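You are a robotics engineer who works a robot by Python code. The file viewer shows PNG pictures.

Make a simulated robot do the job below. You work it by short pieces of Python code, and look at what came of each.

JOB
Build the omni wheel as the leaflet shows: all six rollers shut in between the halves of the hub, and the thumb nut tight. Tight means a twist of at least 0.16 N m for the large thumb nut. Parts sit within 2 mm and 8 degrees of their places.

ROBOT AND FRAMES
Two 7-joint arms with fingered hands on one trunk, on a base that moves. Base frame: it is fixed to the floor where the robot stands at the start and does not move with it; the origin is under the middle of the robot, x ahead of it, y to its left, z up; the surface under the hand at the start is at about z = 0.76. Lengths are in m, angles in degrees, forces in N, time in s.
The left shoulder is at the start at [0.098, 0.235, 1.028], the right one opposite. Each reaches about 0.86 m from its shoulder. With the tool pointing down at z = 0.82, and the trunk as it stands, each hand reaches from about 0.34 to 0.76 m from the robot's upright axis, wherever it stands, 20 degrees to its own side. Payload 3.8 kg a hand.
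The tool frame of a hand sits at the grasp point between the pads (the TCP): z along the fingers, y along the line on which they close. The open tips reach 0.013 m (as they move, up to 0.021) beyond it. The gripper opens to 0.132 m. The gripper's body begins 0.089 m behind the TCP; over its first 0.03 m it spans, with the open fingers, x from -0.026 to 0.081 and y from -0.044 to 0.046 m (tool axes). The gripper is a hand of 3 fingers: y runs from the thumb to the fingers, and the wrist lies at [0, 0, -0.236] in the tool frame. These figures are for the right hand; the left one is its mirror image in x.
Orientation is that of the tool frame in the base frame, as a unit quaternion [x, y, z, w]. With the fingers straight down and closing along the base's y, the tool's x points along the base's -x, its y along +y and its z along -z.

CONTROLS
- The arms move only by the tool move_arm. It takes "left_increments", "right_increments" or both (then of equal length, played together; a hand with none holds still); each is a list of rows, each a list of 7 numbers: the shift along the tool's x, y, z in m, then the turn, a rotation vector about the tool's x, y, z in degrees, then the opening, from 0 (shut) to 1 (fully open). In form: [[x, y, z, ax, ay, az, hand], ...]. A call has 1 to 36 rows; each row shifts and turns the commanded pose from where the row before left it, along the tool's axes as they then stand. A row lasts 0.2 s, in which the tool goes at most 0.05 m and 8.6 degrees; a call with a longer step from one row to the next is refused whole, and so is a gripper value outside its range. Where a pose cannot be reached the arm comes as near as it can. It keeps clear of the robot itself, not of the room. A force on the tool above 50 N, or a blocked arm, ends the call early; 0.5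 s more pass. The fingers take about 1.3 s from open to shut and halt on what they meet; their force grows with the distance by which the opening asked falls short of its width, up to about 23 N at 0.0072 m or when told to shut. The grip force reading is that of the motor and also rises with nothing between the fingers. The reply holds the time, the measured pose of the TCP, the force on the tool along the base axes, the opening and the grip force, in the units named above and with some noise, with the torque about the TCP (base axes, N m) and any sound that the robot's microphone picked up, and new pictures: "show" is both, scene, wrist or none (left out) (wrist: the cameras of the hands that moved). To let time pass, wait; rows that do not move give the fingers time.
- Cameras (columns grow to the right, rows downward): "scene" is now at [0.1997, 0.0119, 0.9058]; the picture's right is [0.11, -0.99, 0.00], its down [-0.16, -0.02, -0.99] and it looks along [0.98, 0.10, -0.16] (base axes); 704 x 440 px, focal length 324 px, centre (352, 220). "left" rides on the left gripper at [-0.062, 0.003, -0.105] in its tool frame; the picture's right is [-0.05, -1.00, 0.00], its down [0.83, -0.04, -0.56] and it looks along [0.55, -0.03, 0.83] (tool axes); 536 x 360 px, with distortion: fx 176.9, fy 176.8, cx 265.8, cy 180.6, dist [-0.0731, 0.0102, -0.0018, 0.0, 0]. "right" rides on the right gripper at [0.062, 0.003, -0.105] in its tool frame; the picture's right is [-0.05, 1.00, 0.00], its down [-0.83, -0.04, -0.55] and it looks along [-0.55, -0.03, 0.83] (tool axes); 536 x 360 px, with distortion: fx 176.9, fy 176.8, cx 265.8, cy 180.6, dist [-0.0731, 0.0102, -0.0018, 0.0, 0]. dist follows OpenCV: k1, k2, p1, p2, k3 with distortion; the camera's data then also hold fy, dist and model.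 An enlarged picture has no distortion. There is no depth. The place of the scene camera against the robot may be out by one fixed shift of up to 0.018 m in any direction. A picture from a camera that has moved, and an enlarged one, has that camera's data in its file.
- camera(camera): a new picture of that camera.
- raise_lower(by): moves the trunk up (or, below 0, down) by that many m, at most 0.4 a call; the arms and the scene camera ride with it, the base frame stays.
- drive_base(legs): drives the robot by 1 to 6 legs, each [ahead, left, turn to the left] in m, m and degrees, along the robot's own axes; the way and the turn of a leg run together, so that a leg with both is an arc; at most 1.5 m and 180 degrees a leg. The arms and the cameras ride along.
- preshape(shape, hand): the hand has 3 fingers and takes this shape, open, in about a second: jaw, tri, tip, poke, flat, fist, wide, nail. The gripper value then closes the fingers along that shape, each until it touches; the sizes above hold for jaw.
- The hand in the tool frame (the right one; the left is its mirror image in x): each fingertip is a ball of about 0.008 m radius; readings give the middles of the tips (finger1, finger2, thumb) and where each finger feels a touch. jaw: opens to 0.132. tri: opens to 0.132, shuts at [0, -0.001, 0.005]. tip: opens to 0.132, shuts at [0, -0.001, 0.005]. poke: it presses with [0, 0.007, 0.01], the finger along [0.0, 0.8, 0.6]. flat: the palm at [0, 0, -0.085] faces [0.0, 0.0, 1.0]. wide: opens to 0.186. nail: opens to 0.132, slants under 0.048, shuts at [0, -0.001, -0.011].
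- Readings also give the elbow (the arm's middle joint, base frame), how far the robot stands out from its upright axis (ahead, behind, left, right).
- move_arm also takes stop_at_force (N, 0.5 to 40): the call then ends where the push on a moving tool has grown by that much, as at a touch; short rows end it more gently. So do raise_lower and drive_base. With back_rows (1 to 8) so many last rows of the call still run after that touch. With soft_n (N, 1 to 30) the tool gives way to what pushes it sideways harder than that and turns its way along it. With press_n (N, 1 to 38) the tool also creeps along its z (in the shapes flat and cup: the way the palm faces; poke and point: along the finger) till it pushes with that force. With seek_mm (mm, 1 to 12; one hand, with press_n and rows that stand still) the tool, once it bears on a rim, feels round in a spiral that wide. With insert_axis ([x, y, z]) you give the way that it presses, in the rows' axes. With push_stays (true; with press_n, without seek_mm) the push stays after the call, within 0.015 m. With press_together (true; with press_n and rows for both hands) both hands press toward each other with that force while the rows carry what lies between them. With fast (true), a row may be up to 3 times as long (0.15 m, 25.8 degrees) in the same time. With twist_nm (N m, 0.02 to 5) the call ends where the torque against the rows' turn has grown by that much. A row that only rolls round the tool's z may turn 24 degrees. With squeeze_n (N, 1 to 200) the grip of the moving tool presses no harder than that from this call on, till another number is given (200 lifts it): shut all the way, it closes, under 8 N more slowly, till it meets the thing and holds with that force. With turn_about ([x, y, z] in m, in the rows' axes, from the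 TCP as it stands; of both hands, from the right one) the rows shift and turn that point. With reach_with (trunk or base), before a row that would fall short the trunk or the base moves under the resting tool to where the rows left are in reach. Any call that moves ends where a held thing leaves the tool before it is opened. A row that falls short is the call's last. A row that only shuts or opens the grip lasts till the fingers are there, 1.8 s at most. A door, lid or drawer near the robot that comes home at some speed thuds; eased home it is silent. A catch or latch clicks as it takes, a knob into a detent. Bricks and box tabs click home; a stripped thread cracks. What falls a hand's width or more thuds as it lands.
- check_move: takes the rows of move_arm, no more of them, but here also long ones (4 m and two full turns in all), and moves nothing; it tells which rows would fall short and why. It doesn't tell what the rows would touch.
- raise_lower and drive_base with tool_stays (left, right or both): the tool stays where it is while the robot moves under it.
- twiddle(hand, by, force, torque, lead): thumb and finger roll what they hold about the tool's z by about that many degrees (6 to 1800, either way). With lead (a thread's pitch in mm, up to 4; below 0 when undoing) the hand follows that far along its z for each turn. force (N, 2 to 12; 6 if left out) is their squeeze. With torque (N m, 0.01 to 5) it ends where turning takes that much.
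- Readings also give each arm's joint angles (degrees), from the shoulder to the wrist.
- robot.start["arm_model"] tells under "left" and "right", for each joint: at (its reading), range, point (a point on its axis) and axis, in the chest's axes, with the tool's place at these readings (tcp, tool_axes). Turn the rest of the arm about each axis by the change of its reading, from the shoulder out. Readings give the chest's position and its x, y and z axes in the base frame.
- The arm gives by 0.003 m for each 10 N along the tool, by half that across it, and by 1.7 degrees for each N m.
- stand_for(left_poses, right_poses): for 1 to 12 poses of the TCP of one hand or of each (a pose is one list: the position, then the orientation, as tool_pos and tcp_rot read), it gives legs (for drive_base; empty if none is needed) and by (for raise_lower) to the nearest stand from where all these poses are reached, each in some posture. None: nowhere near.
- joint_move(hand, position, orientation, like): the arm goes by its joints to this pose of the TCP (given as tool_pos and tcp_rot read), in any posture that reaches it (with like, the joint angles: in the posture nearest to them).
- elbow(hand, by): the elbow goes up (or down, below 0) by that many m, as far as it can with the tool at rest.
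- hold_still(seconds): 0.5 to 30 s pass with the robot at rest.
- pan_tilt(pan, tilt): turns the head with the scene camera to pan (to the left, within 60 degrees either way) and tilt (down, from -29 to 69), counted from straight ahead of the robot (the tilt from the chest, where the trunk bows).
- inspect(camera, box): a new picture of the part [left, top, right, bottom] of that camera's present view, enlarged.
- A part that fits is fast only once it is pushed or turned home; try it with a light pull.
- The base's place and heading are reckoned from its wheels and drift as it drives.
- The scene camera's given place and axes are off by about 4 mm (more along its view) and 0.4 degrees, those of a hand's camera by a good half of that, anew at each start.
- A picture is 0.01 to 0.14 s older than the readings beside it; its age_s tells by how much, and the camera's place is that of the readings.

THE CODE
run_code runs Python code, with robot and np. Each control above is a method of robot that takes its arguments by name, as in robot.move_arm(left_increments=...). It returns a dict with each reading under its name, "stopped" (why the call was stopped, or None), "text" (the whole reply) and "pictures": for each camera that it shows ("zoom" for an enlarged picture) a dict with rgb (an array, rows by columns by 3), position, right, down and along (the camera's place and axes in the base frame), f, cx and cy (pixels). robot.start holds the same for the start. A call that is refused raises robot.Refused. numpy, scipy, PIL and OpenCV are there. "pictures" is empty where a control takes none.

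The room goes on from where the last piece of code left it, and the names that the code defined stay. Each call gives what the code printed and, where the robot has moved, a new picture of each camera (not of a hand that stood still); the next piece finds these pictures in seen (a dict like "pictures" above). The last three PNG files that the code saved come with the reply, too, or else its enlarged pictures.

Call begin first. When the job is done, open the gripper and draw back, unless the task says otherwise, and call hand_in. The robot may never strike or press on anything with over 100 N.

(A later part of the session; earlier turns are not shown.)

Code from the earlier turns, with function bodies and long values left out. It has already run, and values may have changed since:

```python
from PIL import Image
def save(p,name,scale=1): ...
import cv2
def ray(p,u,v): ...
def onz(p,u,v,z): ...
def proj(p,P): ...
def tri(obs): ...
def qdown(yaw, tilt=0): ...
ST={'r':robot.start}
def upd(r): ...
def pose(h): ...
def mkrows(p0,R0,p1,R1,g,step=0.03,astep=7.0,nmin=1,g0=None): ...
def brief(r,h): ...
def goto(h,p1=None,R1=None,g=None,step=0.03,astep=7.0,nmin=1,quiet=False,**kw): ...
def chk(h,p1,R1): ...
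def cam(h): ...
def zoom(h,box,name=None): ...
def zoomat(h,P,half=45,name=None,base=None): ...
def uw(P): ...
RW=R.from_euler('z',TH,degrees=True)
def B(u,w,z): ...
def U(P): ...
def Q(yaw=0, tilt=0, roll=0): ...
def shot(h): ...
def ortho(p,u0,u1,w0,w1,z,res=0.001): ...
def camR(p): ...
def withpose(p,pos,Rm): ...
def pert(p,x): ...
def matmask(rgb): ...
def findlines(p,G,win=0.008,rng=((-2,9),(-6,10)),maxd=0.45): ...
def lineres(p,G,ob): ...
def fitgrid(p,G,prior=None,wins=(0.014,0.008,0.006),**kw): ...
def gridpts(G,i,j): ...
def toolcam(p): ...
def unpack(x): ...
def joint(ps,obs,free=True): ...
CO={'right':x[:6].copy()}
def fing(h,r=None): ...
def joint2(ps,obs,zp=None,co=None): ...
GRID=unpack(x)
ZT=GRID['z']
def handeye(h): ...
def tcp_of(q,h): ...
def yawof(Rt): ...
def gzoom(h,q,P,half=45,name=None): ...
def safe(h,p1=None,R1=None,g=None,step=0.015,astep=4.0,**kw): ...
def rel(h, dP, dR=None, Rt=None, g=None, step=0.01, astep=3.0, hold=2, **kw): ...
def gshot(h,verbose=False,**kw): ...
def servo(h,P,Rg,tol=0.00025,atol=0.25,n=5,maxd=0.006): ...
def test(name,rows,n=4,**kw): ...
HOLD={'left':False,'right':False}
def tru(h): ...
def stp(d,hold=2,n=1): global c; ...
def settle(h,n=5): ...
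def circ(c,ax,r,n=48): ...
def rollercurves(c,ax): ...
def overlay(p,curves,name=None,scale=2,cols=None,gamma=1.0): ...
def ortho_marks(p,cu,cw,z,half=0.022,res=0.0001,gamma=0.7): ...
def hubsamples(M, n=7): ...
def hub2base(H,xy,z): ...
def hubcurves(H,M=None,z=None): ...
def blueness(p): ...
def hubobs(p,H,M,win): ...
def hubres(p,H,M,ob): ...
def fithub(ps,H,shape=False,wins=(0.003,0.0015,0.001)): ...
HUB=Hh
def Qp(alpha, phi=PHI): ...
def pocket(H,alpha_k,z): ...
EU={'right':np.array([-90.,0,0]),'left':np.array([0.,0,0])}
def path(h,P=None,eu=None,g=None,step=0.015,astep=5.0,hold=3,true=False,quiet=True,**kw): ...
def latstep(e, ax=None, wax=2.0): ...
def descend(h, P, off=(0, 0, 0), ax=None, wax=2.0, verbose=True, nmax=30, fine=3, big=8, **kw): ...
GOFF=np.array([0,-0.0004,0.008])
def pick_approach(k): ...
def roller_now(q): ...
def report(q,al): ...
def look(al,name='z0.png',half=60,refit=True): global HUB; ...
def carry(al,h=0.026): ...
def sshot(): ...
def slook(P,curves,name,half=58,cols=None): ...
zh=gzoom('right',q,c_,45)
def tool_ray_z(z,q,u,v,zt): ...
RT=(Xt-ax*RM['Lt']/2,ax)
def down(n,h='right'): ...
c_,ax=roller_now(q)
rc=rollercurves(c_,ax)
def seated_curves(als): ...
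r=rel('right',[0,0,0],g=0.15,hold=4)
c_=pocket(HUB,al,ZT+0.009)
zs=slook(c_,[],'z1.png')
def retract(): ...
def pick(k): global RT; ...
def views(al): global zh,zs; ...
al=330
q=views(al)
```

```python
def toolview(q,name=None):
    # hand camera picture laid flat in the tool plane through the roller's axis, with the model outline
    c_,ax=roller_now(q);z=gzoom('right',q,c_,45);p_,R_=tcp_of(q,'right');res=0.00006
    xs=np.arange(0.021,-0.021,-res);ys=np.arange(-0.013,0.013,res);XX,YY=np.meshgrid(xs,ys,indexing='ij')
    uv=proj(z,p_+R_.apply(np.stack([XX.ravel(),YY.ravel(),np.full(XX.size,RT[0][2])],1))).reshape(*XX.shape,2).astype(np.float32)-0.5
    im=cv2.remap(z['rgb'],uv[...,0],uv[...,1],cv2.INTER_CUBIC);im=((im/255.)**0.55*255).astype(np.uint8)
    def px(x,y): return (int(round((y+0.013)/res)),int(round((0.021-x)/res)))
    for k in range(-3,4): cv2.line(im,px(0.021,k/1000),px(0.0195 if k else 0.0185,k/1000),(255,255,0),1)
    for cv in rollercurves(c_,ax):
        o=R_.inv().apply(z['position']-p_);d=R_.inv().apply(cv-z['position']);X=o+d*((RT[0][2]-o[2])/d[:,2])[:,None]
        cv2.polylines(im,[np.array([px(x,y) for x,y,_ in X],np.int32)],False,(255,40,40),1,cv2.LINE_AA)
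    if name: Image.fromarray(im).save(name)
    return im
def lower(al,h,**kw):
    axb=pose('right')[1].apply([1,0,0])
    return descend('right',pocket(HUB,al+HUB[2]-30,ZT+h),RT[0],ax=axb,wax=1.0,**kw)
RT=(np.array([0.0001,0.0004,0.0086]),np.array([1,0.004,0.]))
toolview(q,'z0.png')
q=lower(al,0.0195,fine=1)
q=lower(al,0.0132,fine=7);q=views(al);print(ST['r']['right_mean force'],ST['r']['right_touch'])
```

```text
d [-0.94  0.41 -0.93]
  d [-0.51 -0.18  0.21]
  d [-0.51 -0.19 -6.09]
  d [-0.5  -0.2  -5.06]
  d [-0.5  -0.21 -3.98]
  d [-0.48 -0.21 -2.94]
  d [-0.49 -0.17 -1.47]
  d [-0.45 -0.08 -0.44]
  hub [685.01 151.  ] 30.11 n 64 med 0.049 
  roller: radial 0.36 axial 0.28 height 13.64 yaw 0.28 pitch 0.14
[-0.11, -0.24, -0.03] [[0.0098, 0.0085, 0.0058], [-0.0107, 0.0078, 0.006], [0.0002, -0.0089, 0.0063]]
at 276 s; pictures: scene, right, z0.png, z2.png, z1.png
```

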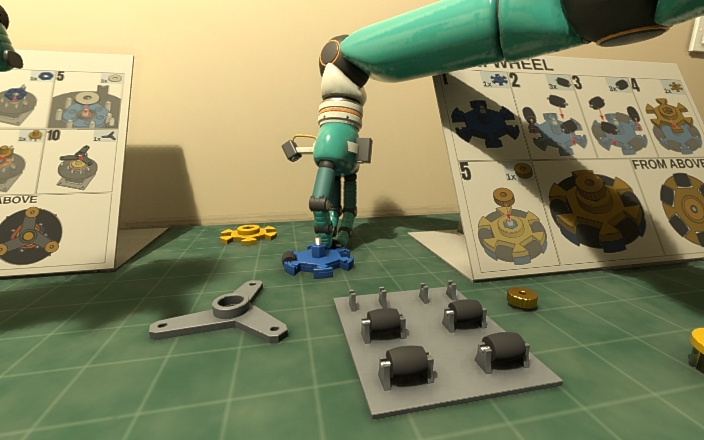

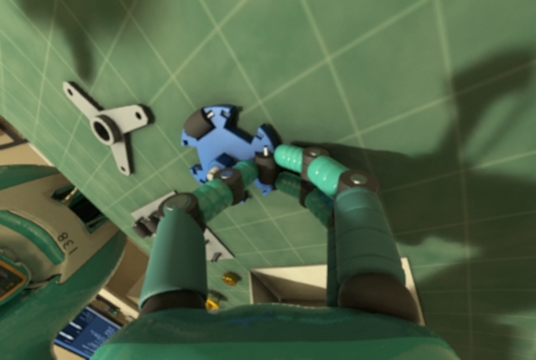

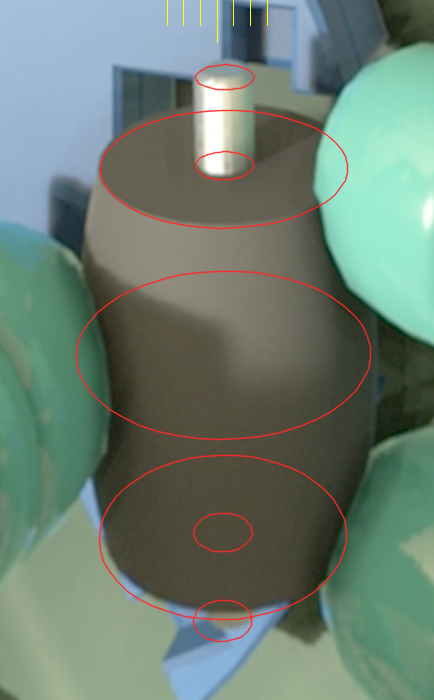

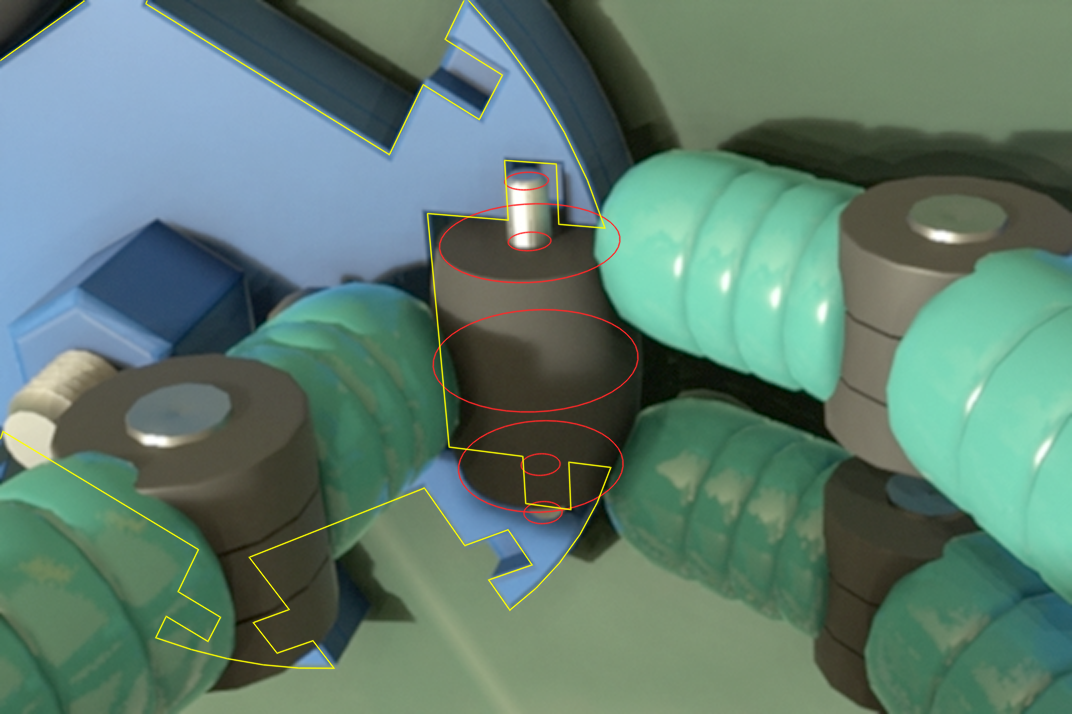

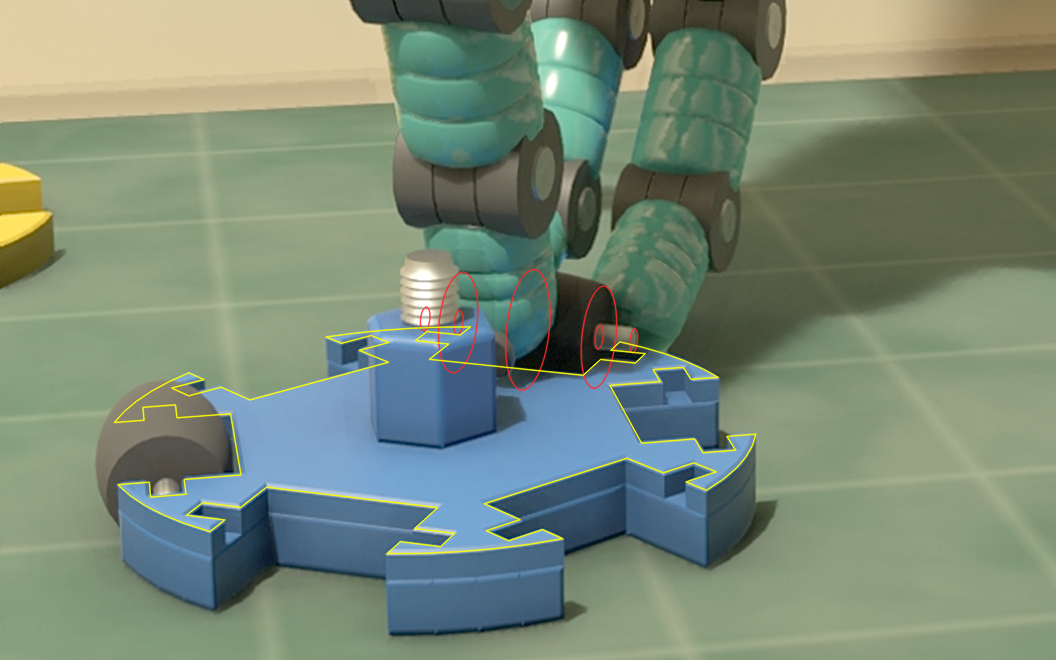

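```python
def release(al,name='z0.png'):
    r=rel('right',[0,0,0],g=0.15,hold=4);HOLD['right']=False;print('  released',r['right_width'],r.get('right_touch'),r['right_mean force'])
    q=gshot('right');gzoom('right',q,pocket(HUB,al,ZT+0.009),60,name)
r=down(1);report(gshot('right'),al)
release(al)
retract()
pick('ml')
al=210
q=carry(al,0.021);q=look(al,None);toolview(q,'z2.png')
c_,ax=roller_now(q);rc=rollercurves(c_,ax)
zs=slook(c_,rc+hubcurves(HUB),'z1.png',cols=[(255,40,40)]*len(rc)+[(255,255,0)])
```

```text
F [-0.29, 0.06, -0.2] [[0.0103, 0.0074, 0.0056], [-0.0105, 0.0076, 0.006], [-0.0002, -0.0086, 0.0067]] 0.0114
  roller: radial 0.34 axial 0.25 height 12.62 yaw 0.27 pitch 0.14
  released 0.0186 None [-0.1, -0.35, 0.02]
  d [  0.12  -0.5  -10.09]
  d [-0.13 -0.5  -2.25]
  d [ 0.02  0.48 -1.27]
  d [ 0.03  0.45 -0.28]
  at grip [-0.4673 -0.6015  8.0966] 0.011 5.0 [[0.0105, 0.0072, 0.006], [-0.0095, 0.0064, 0.0056], [0.0003, -0.009, 0.0059]]
  lifted 0.011 4.9 [0.03, 0.13, -0.13]
  d [  0.3    0.02 -11.16]
  d [ 0.11  0.06 -3.91]
  d [ 0.06  0.14 -0.89]
  d [0.06 0.11 0.11]
[109.4, 60.4, -73.8, 112.3, 77.1, -75.4, -131.6]
jaw 0.0101 [[0.0123, 0.0128, 0.0061], [-0.0122, 0.0132, 0.0048], [-0.0001, -0.0145, 0.0046]]
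  hub [685.19 151.2 ] 30.0 n 42 med 0.044 
  roller: radial 0.34 axial 0.22 height 20.89 yaw 0.26 pitch 0.10
at 321 s; pictures: scene, right, z0.png, z2.png, z1.png
```

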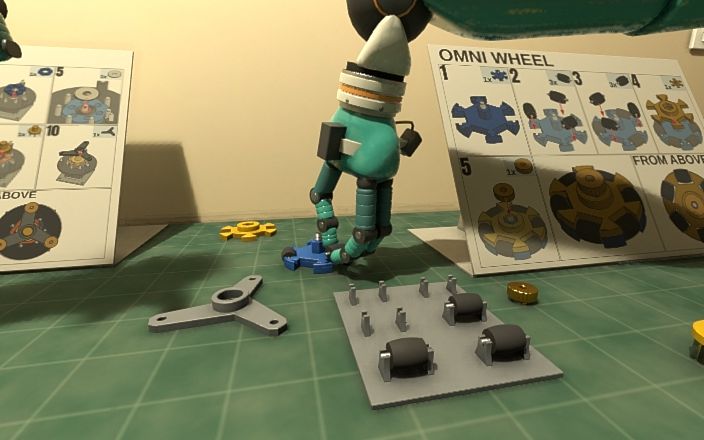

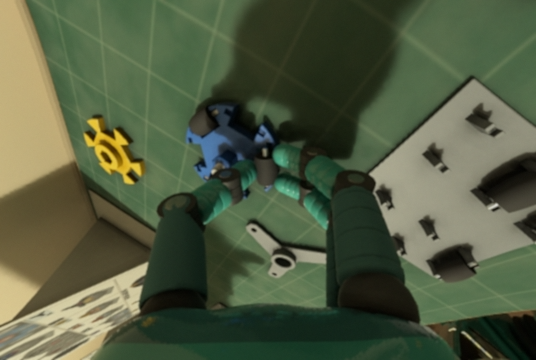

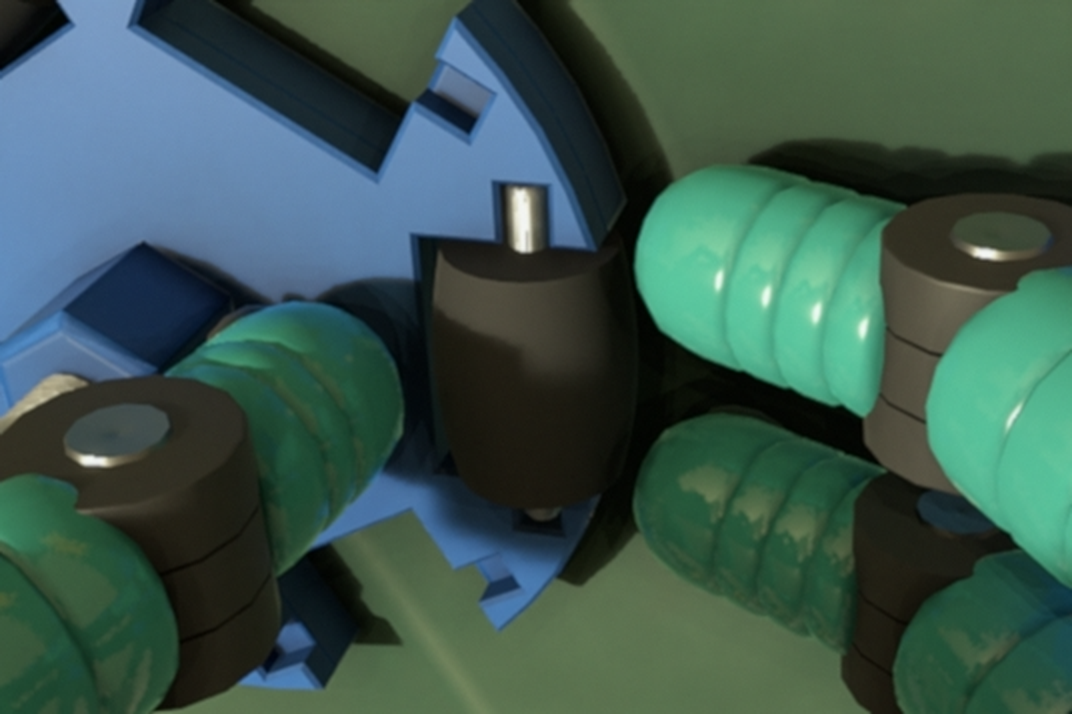

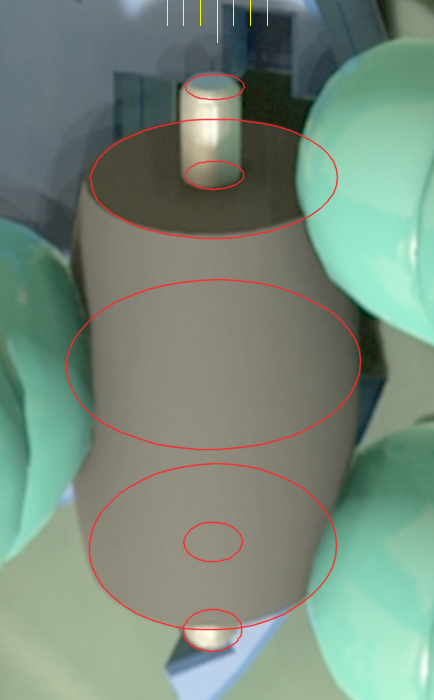

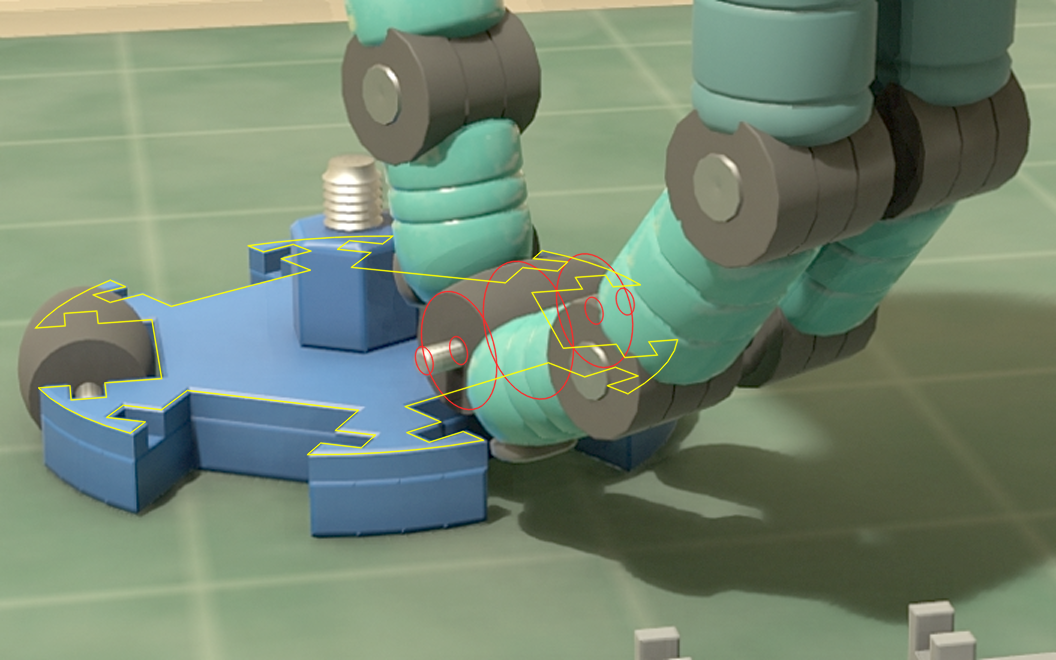

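```python
def seat(al):
    global HUB
    H0=np.array(HUB)
    q=lower(al,0.0195,fine=1,verbose=False)
    q=lower(al,0.0128,fine=7,verbose=False)
    q=look(al,None)
    F=ST['r']['right_mean force'];print('  F',F,'hub moved',np.round((np.array(HUB)-H0)*[1000,1000,1],2))
    if np.abs(np.array(HUB)-H0)[:2].max()>0.0008 or abs(F[2])>1.5:
        views(al);raise RuntimeError('check first')
    release(al)
    retract()
def fetch(k,al):
    global zs
    pick(k)
    q=carry(al,0.021);q=look(al,None);toolview(q,'z2.png')
    c_,ax=roller_now(q);rc=rollercurves(c_,ax)
    zs=slook(c_,rc+hubcurves(HUB),'z1.png',cols=[(255,40,40)]*len(rc)+[(255,255,0)])
    return q
RT=(RT[0]+[0,-0.00015,0],np.array([1,0,0.]))
seat(210)
q=fetch('mr',150)
```

```text
hub [685.17 151.18] 30.03 n 48 med 0.039 
  roller: radial 0.45 axial -0.08 height 12.73 yaw 0.09 pitch 0.17
  F [0.4, -0.49, 0.3] hub moved [-0.02 -0.01  0.03]
  released 0.0181 None [0.11, -0.05, 0.33]
  d [  0.95  -0.51 -10.2 ]
  d [ 0.04 -0.34 -2.  ]
  d [ 0.08 -0.31 -0.99]
  d [ 0.12 -0.37  0.03]
  at grip [-0.3589 -0.3724  8.0557] 0.0118 4.7 [[0.0108, 0.008, 0.0055], [-0.01, 0.009, 0.0056], [0.0, -0.0092, 0.0068]]
  lifted 0.0117 5.5 [0.03, 0.33, -0.08]
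  d [  0.34   0.22 -12.27]
  d [-0.33 -0.16 -4.39]
  d [-0.28 -0.17 -1.29]
  d [-0.26 -0.19 -0.28]
[118.7, 43.6, -81.1, 101.6, 77.0, -90.3, -65.7]
jaw 0.0114 [[0.0114, 0.0139, 0.0055], [-0.0125, 0.0132, 0.0052], [-0.0003, -0.0148, 0.0036]]
  hub [685.55 151.03] 29.74 n 32 med 0.072 
  roller: radial 0.26 axial -0.05 height 21.27 yaw -0.33 pitch -0.23
at 381 s; pictures: scene, right, z0.png, z2.png, z1.png
```

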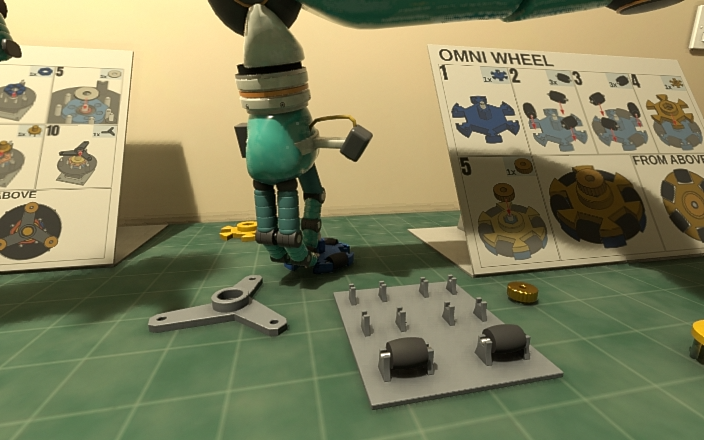

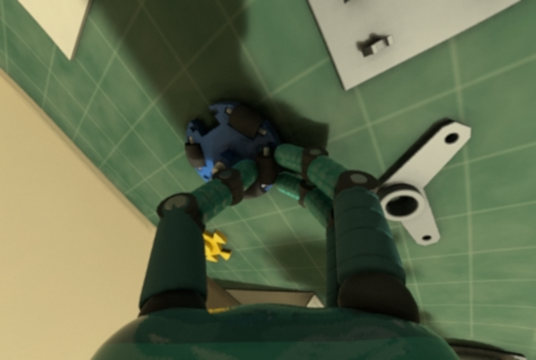

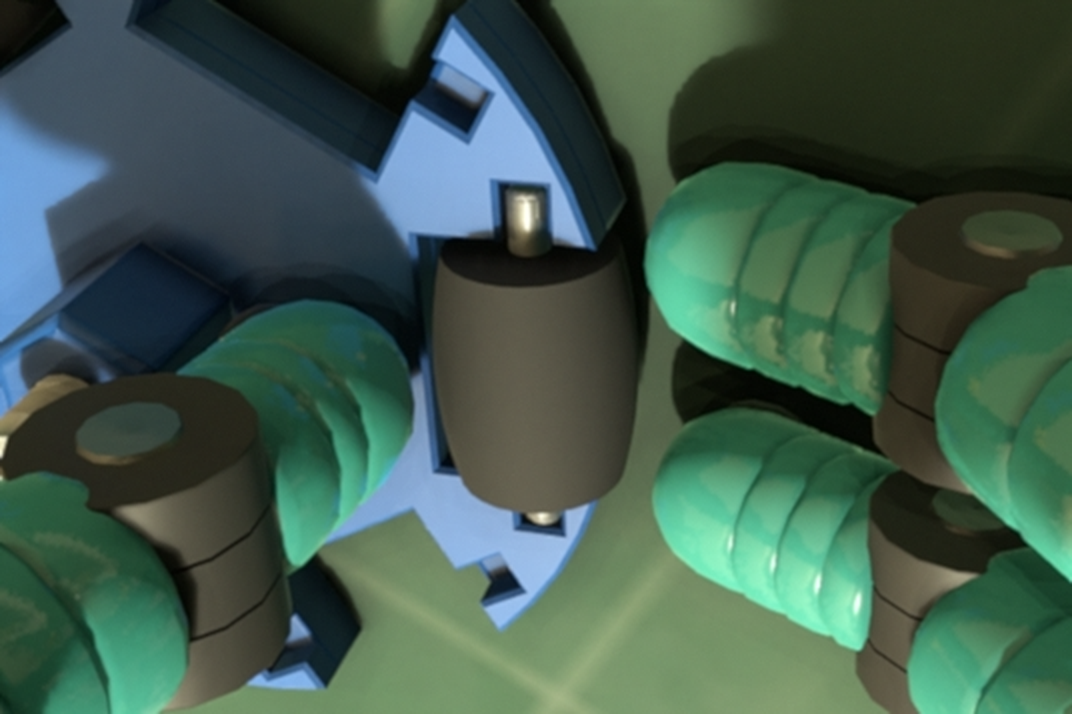

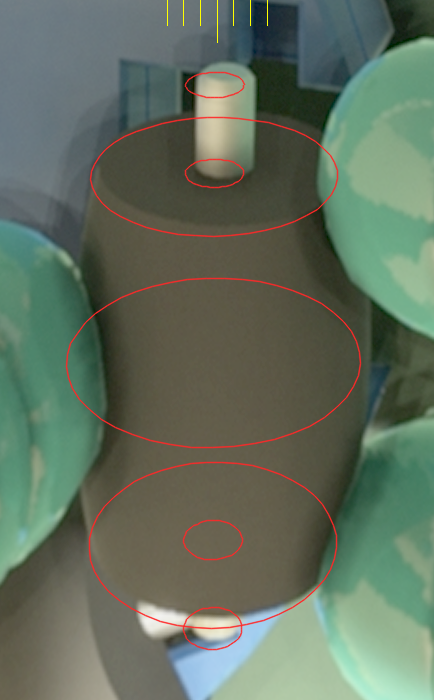

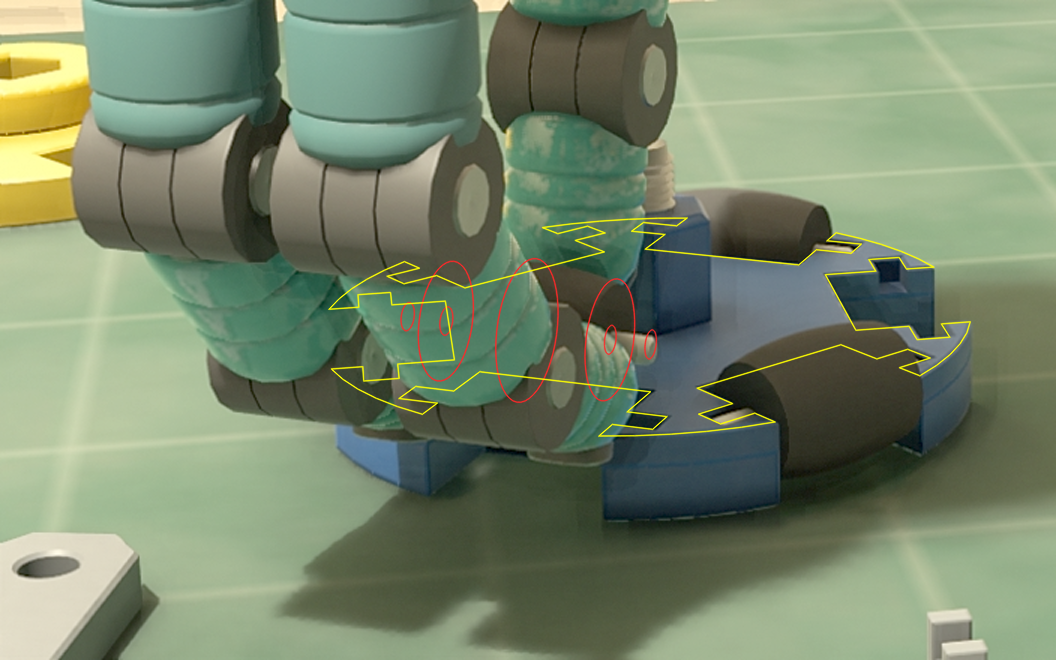

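```python
HUB=np.array([0.68522,0.15102,30.02])
def look(al,name='z0.png',half=60,refit=True):
    global HUB
    q=gshot('right');c,ax=roller_now(q)
    if refit:
        zh=gzoom('right',q,B(HUB[0],HUB[1],0.77),110);H,_=fithub([zh],HUB,wins=(0.0015,0.001))
        if np.abs(H-HUB)[:2].max()>0.0007 or abs(H[2]-HUB[2])>0.8: HUB=H;print('  hub place updated')
    if name:
        z=gzoom('right',q,c,half)
        rc=rollercurves(c,ax);overlay(z,rc+hubcurves(HUB),name,gamma=0.7,cols=[(255,40,40)]*len(rc)+[(255,255,0)])
    report(q,al);return q
RT=(RT[0]+[0.0004,0.0004,0.0003],np.array([1,0.02,0.]))
seat(150)
q=fetch('nl',270)
```

```text
hub [685.41 151.06] 30.04 n 35 med 0.055 
  roller: radial 0.52 axial -0.05 height 12.58 yaw 0.83 pitch -0.48
  F [-0.04, 0.0, -0.01] hub moved [0. 0. 0.]
  released 0.0177 None [0.08, 0.0, -0.16]
  d [ 0.3  -0.2  -9.56]
  d [ 0.15  0.08 -2.53]
  d [ 0.01  0.1  -0.04]
  at grip [ 0.1781 -0.3141  8.0189] 0.01 4.8 [[0.0106, 0.0079, 0.0066], [-0.0102, 0.0078, 0.0079], [0.0005, -0.0071, 0.0063]]
  lifted 0.0101 5.1 [0.07, 0.01, -0.34]
  d [ -0.23  -0.54 -12.49]
  d [ 0.06  0.42 -5.28]
  d [ 0.03  0.25 -1.53]
  d [-0.02  0.2  -0.09]
[110.1, 60.4, -76.0, 91.3, 101.8, -71.6, 143.8]
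jaw 0.01 [[0.0124, 0.0142, 0.0045], [-0.012, 0.0131, 0.0054], [-0.0005, -0.0142, 0.0052]]
  hub [685.11 151.14] 30.07 n 39 med 0.047 
  roller: radial 0.21 axial 0.01 height 21.10 yaw 0.64 pitch -0.32
at 433 s; pictures: scene, right, z0.png, z2.png, z1.png
```

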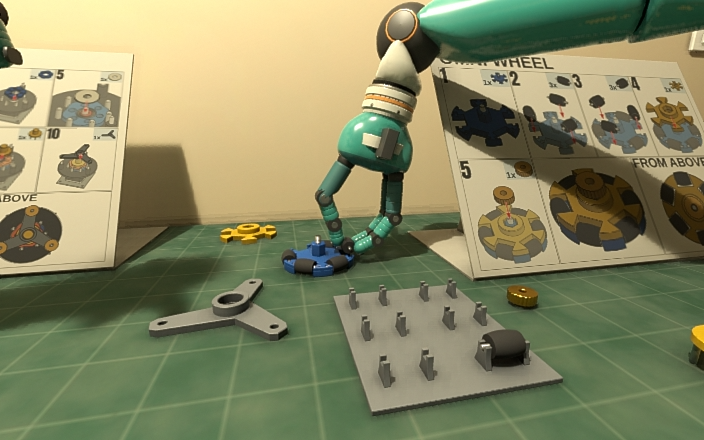

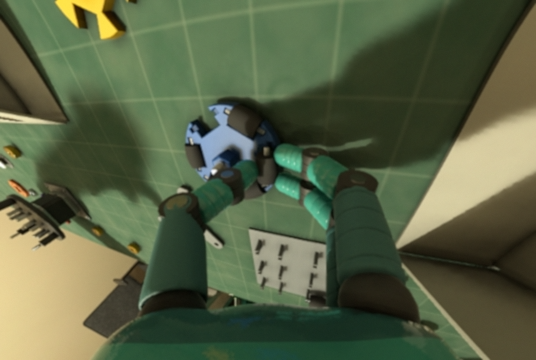

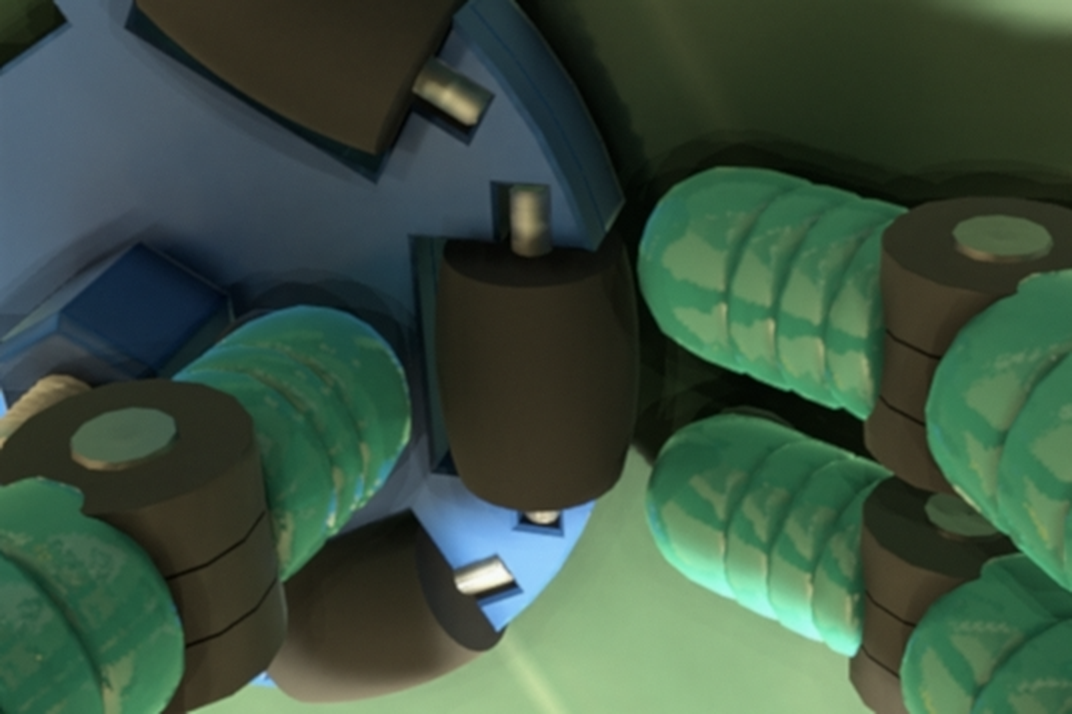

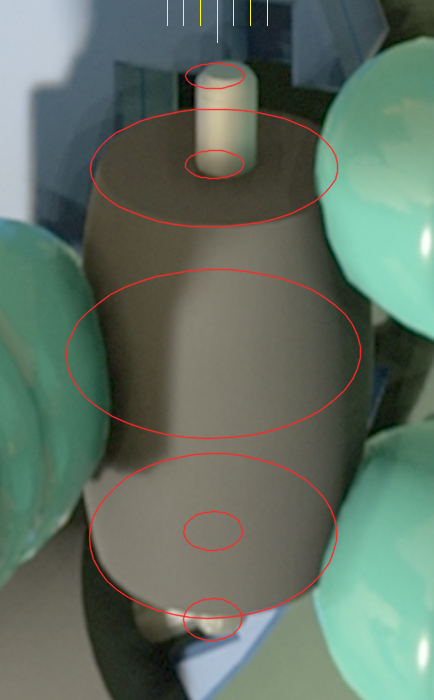

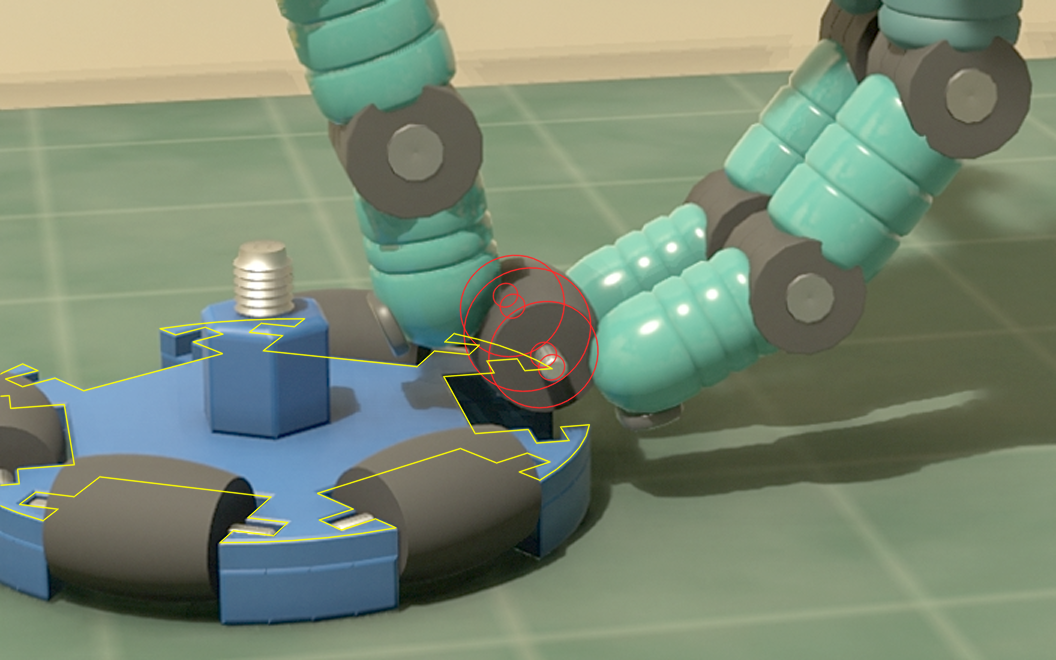

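```python
RT=(RT[0]+[0.0,0.00037,0.0001],np.array([1,0.025,0.]))
seat(270)
pick('nr')
path('right',np.r_[pose('right')[0][:2],0.85])
path('right',B(0.58,0.10,0.86),[-60,0,0])
print(ST['r']['text'])
p=cam('left');save(p,'z1.png',1.5)
```

```text
hub [685.06 151.14] 30.05 n 46 med 0.055 
  roller: radial 0.17 axial -0.15 height 12.82 yaw 1.80 pitch -0.68
  F [-0.11, -0.08, 0.36] hub moved [0. 0. 0.]
  released 0.0202 None [0.27, 0.13, 0.17]
  d [-0.19 -0.73 -9.84]
  d [-0.27  0.47 -2.19]
  d [-0.23  0.45 -1.17]
  d [-0.21  0.41 -0.16]
  at grip [ 0.364  -0.6615  7.7239] 0.0116 4.4 [[0.0112, 0.0077, 0.0067], [-0.0096, 0.0067, 0.0055], [0.0006, -0.0087, 0.0066]]
  lifted 0.0116 4.8 [0.27, 0.07, -0.06]
time_s: 475.9
left_tool_pos: [0.638, 0.2391, 0.9596]
left_tcp_rot: [0.15, 0.989, 0.0, -0.001]
left_ft_force: [-0.3, -0.6, -0.4]
left_mean force: [0.16, -0.1, -0.33]
left_moment: [0.03, 0.01, -0.02]
left_width: 0.1321
left_grip_force: 0.0
left_shape: jaw
left_fingertips: [[-0.0119, 0.074, 0.0047], [0.0125, 0.0736, 0.0054], [0.0008, -0.0745, 0.0043]]
left_joint angles: [112.5, 76.4, -47.4, 119.5, -68.8, 108.9, -15.3]
left_elbow: [0.6191, 0.5168, 1.0899]
right_tool_pos: [0.5831, -0.0733, 0.8593]
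right_tcp_rot: [0.623, 0.782, 0.002, 0.001]
right_ft_force: [0.1, -0.1, -0.3]
right_mean force: [0.1, 0.08, -0.41]
right_moment: [0.0, 0.0, -0.01]
right_width: 0.0116
right_grip_force: 4.9
right_shape: jaw
right_fingertips: [[0.0129, 0.0142, 0.0063], [-0.0125, 0.0128, 0.005], [-0.0004, -0.0147, 0.004]]
right_touch: [[0.0096, 0.0071, 0.0064], [-0.0099, 0.0069, 0.0056], [-0.0001, -0.0094, 0.0072]]
right_joint angles: [116.7, 62.5, -69.3, 113.9, 98.9, -93.3, 48.3]
right_elbow: [0.4131, -0.3207, 1.076]
right joints allow a turn about the tool's z of: [120.0, -220.0]
trunk travel left (down, up): [-0.328, 0.154]
robot x, y, heading: [0.1799, 0.1716, -17.2]
stands out: [0.52, 0.283, 0.532, 0.46]
chest position: [0.2241, 0.1569, 1.0277]
chest axes: [[0.821, -0.2546, -0.5109], [0.2962, 0.9551, 0.0], [0.488, -0.1513, 0.8596]]
head pan, tilt: [-12.1, 13.9]
at 476 s; pictures: scene, right, z0.png, z1.png
```

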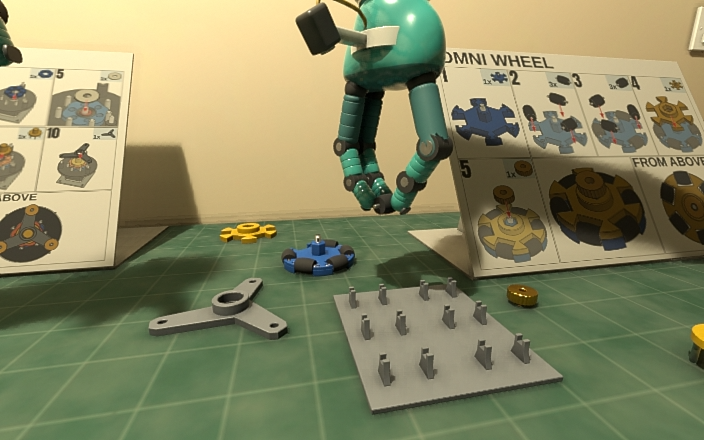

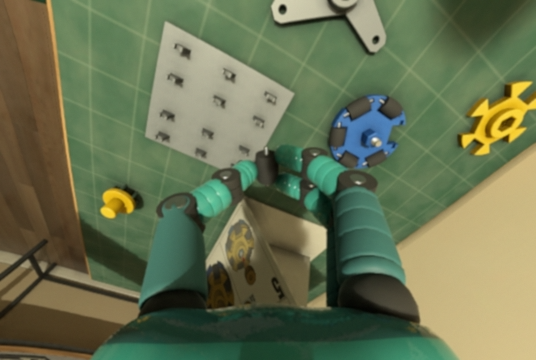

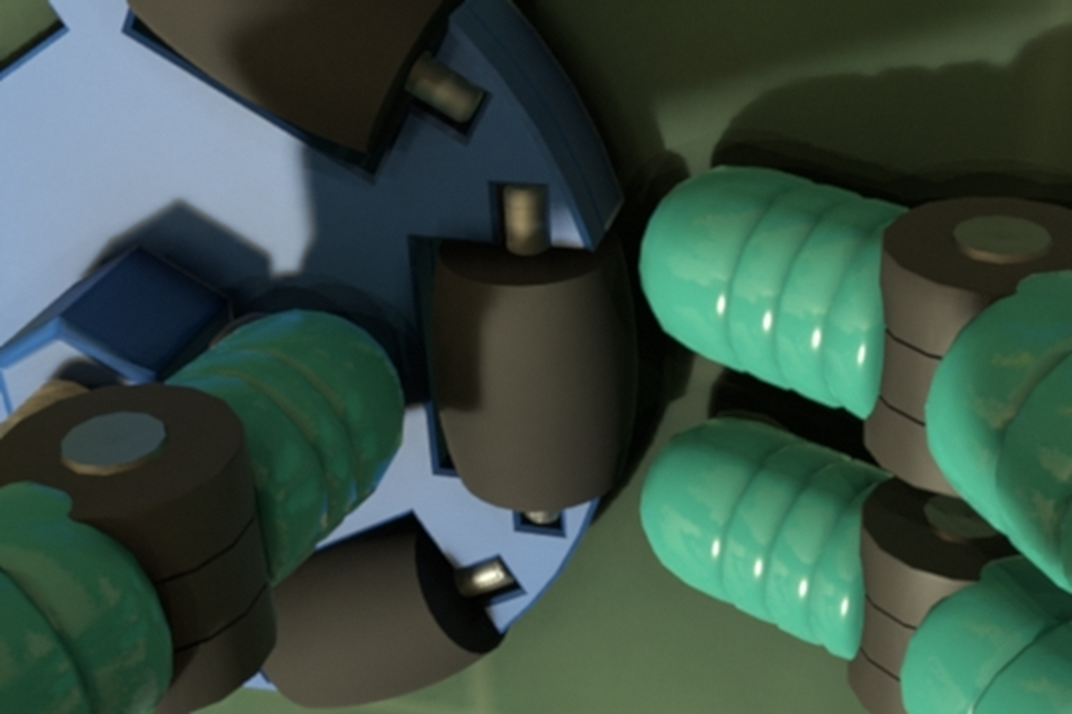

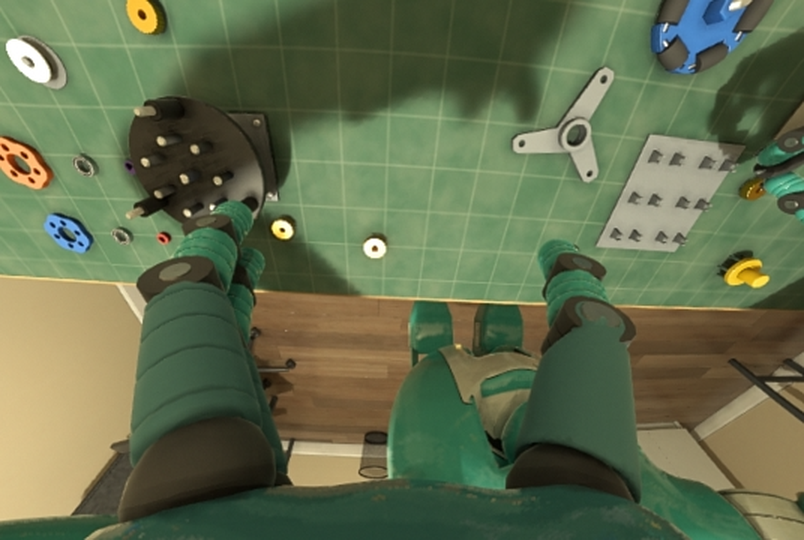

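```python
path('left',B(0.50,0.50,0.99),[20,-25,0])
L1=cam('left');save(L1,'z0.png',2)
print(robot.stand_for(right_poses=[list(B(0.87,0.25,0.78))+list(Q(0).as_quat()),list(B(0.548,-0.013,0.775))+list(Q(0).as_quat())])['text'])
```

```text
legs: [[0.075, 0.15, 0.0], [0.0, 0.0, 30.0]]
by: 0.0
at 478 s; pictures: scene, left, z0.png
```

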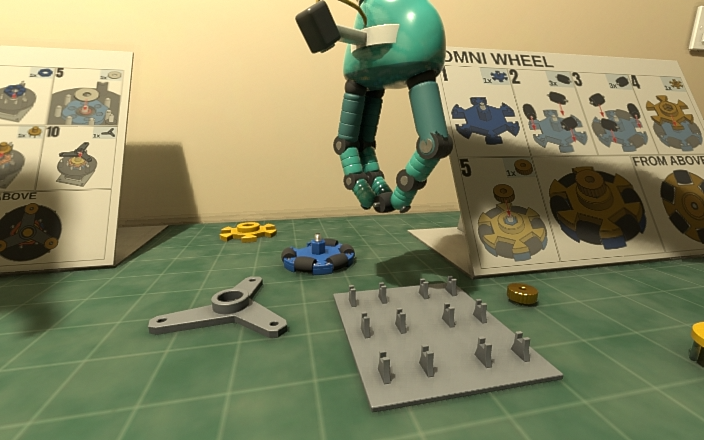

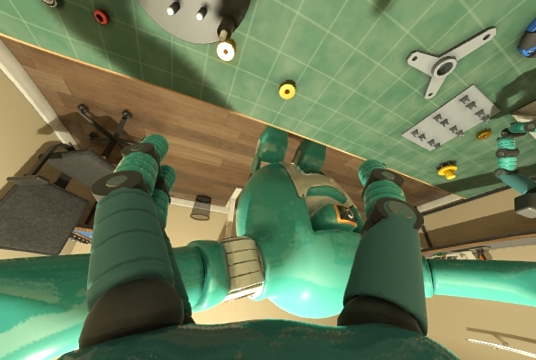

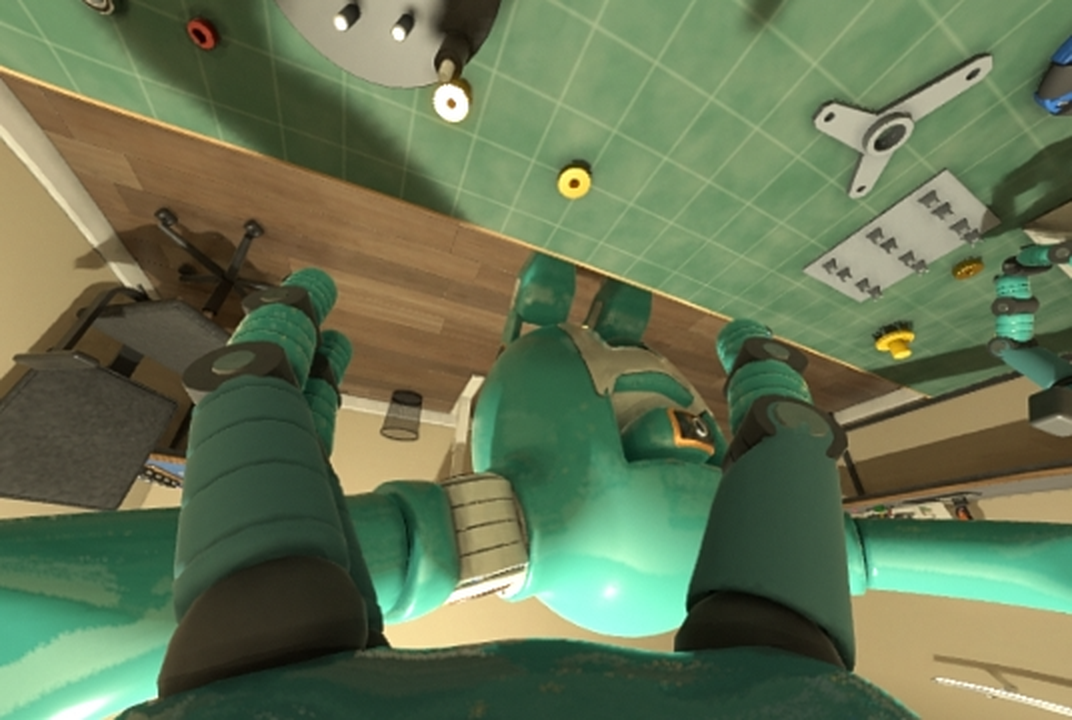

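```python
for u,v in [(560,325),(600,335),(640,345),(670,362),(695,388),(715,420),(625,285),(545,255)]:
    o,d=ray(L1,u/2,v/2);o=U(o);d=U(d)
    print((u,v),[np.round(o+d*(w-o[1])/d[1],3) for w in (0.217,0.30)])
```

```text
(560, 325) [array([-0.024,  0.217,  0.537]), array([0.135, 0.3  , 0.672])]
(600, 335) [array([0.137, 0.217, 0.671]), array([0.255, 0.3  , 0.771])]
(640, 345) [array([0.239, 0.217, 0.755]), array([0.331, 0.3  , 0.834])]
(670, 362) [array([0.291, 0.217, 0.814]), array([0.369, 0.3  , 0.877])]
(695, 388) [array([0.321, 0.217, 0.866]), array([0.391, 0.3  , 0.916])]
(715, 420) [array([0.338, 0.217, 0.913]), array([0.404, 0.3  , 0.951])]
(625, 285) [array([0.227, 0.217, 0.621]), array([0.321, 0.3  , 0.734])]
(545, 255) [array([-0.114,  0.217,  0.201]), array([0.069, 0.3  , 0.423])]
at 478 s; pictures: none, as the robot has not moved
```

```python
path('left',B(0.52,0.44,0.98),[0,0,0])
r=upd(robot.drive_base(legs=[[0,0.15,0],[0.05,0,0],[0,0,10]]));brief(r,'right');print(r['robot x, y, heading'])
EU['right'][0]+=10;EU['left'][0]+=10
settle('right')
p=shot('right');q0=pert(p,CO['right']);q,xx,ob,res=fitgrid(q0,GRID,wins=(0.014,0.008,0.006))
print(len(ob),np.median(np.abs(res)),U(q['position']-q0['position'])*1000,np.degrees((camR(q)*camR(q0).inv()).as_rotvec()))
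print(U(pose('right')[0]),yawof(pose('right')[1]),U(pose('left')[0]),yawof(pose('left')[1]))
r=upd(robot.pan_tilt(pan=-32,tilt=18))
```

```text
right t 483.5 pos [0.7097 0.1257 0.8581] z [ 0.003  0.001 -1.   ] yaw(y) -67.3 F [0.7, 0.2, 0.6] M [0.01, 0.0, -0.02] w 0.0116 gf 5.2 stop: None
   >> right_touch: [[0.0099, 0.0076, 0.0059], [-0.0102, 0.0066, 0.0062], [0.0002, -0.009, 0.0064]]
[0.2631, 0.2967, -7.1]
164 0.043946535590268815 [0.6774 1.2936 0.9661] [-0.0174 -0.0259  0.0201]
[0.6421 0.3279 0.8579] -50.25301397086031 [0.5249 0.6523 0.9807] 9.66152107951882
at 486 s; pictures: scene, right, left
```

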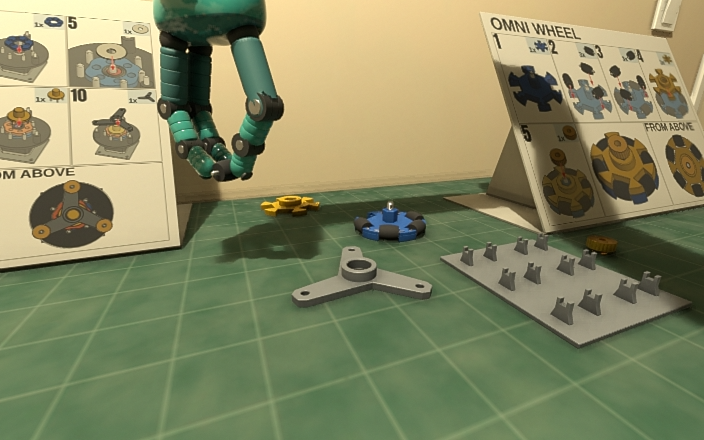

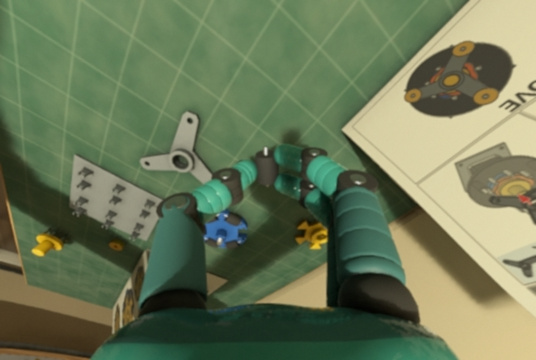

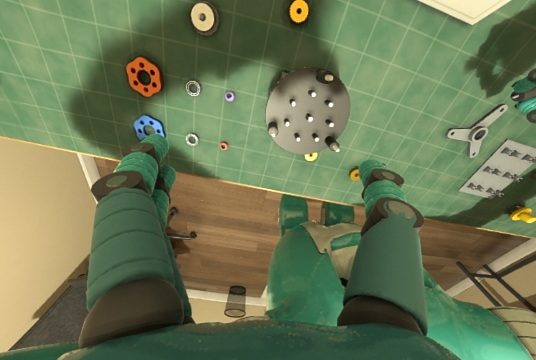

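```python
al=30
path('right',B(0.66,0.20,0.85))
q=carry(al,0.021);q=look(al,None);toolview(q,'z2.png')
c_,ax=roller_now(q);rc=rollercurves(c_,ax)
zs=slook(c_,rc+hubcurves(HUB),'z1.png',cols=[(255,40,40)]*len(rc)+[(255,255,0)])
```

```text
grid n 136 med 0.04 d [0.49 3.25 1.4 ] [ 0.05  0.02 -0.05]
  grid n 120 med 0.06 d [0.99 3.28 0.17] [-0.09 -0.    0.  ]
  d [ -0.45  -0.54 -11.  ]
  d [ 0.04  0.67 -3.96]
  d [ 0.03 -0.49 -0.71]
  grid n 105 med 0.05 d [1.43 2.72 0.24] [-0.03  0.07 -0.08]
  d [0.44 0.44 0.33]
[105.0, 70.8, -72.6, 90.7, 99.4, -100.8, 24.5]
jaw 0.0114 [[0.0119, 0.0133, 0.0047], [-0.0117, 0.0143, 0.0041], [-0.0004, -0.0147, 0.004]]
  grid n 106 med 0.06 d [1.43 2.69 0.26] [-0.01  0.08 -0.07]
  hub [685.16 150.78] 30.15 n 31 med 0.084 
  roller: radial -0.61 axial -0.16 height 20.67 yaw 0.46 pitch 0.22
at 498 s; pictures: scene, right, z2.png, z1.png
```

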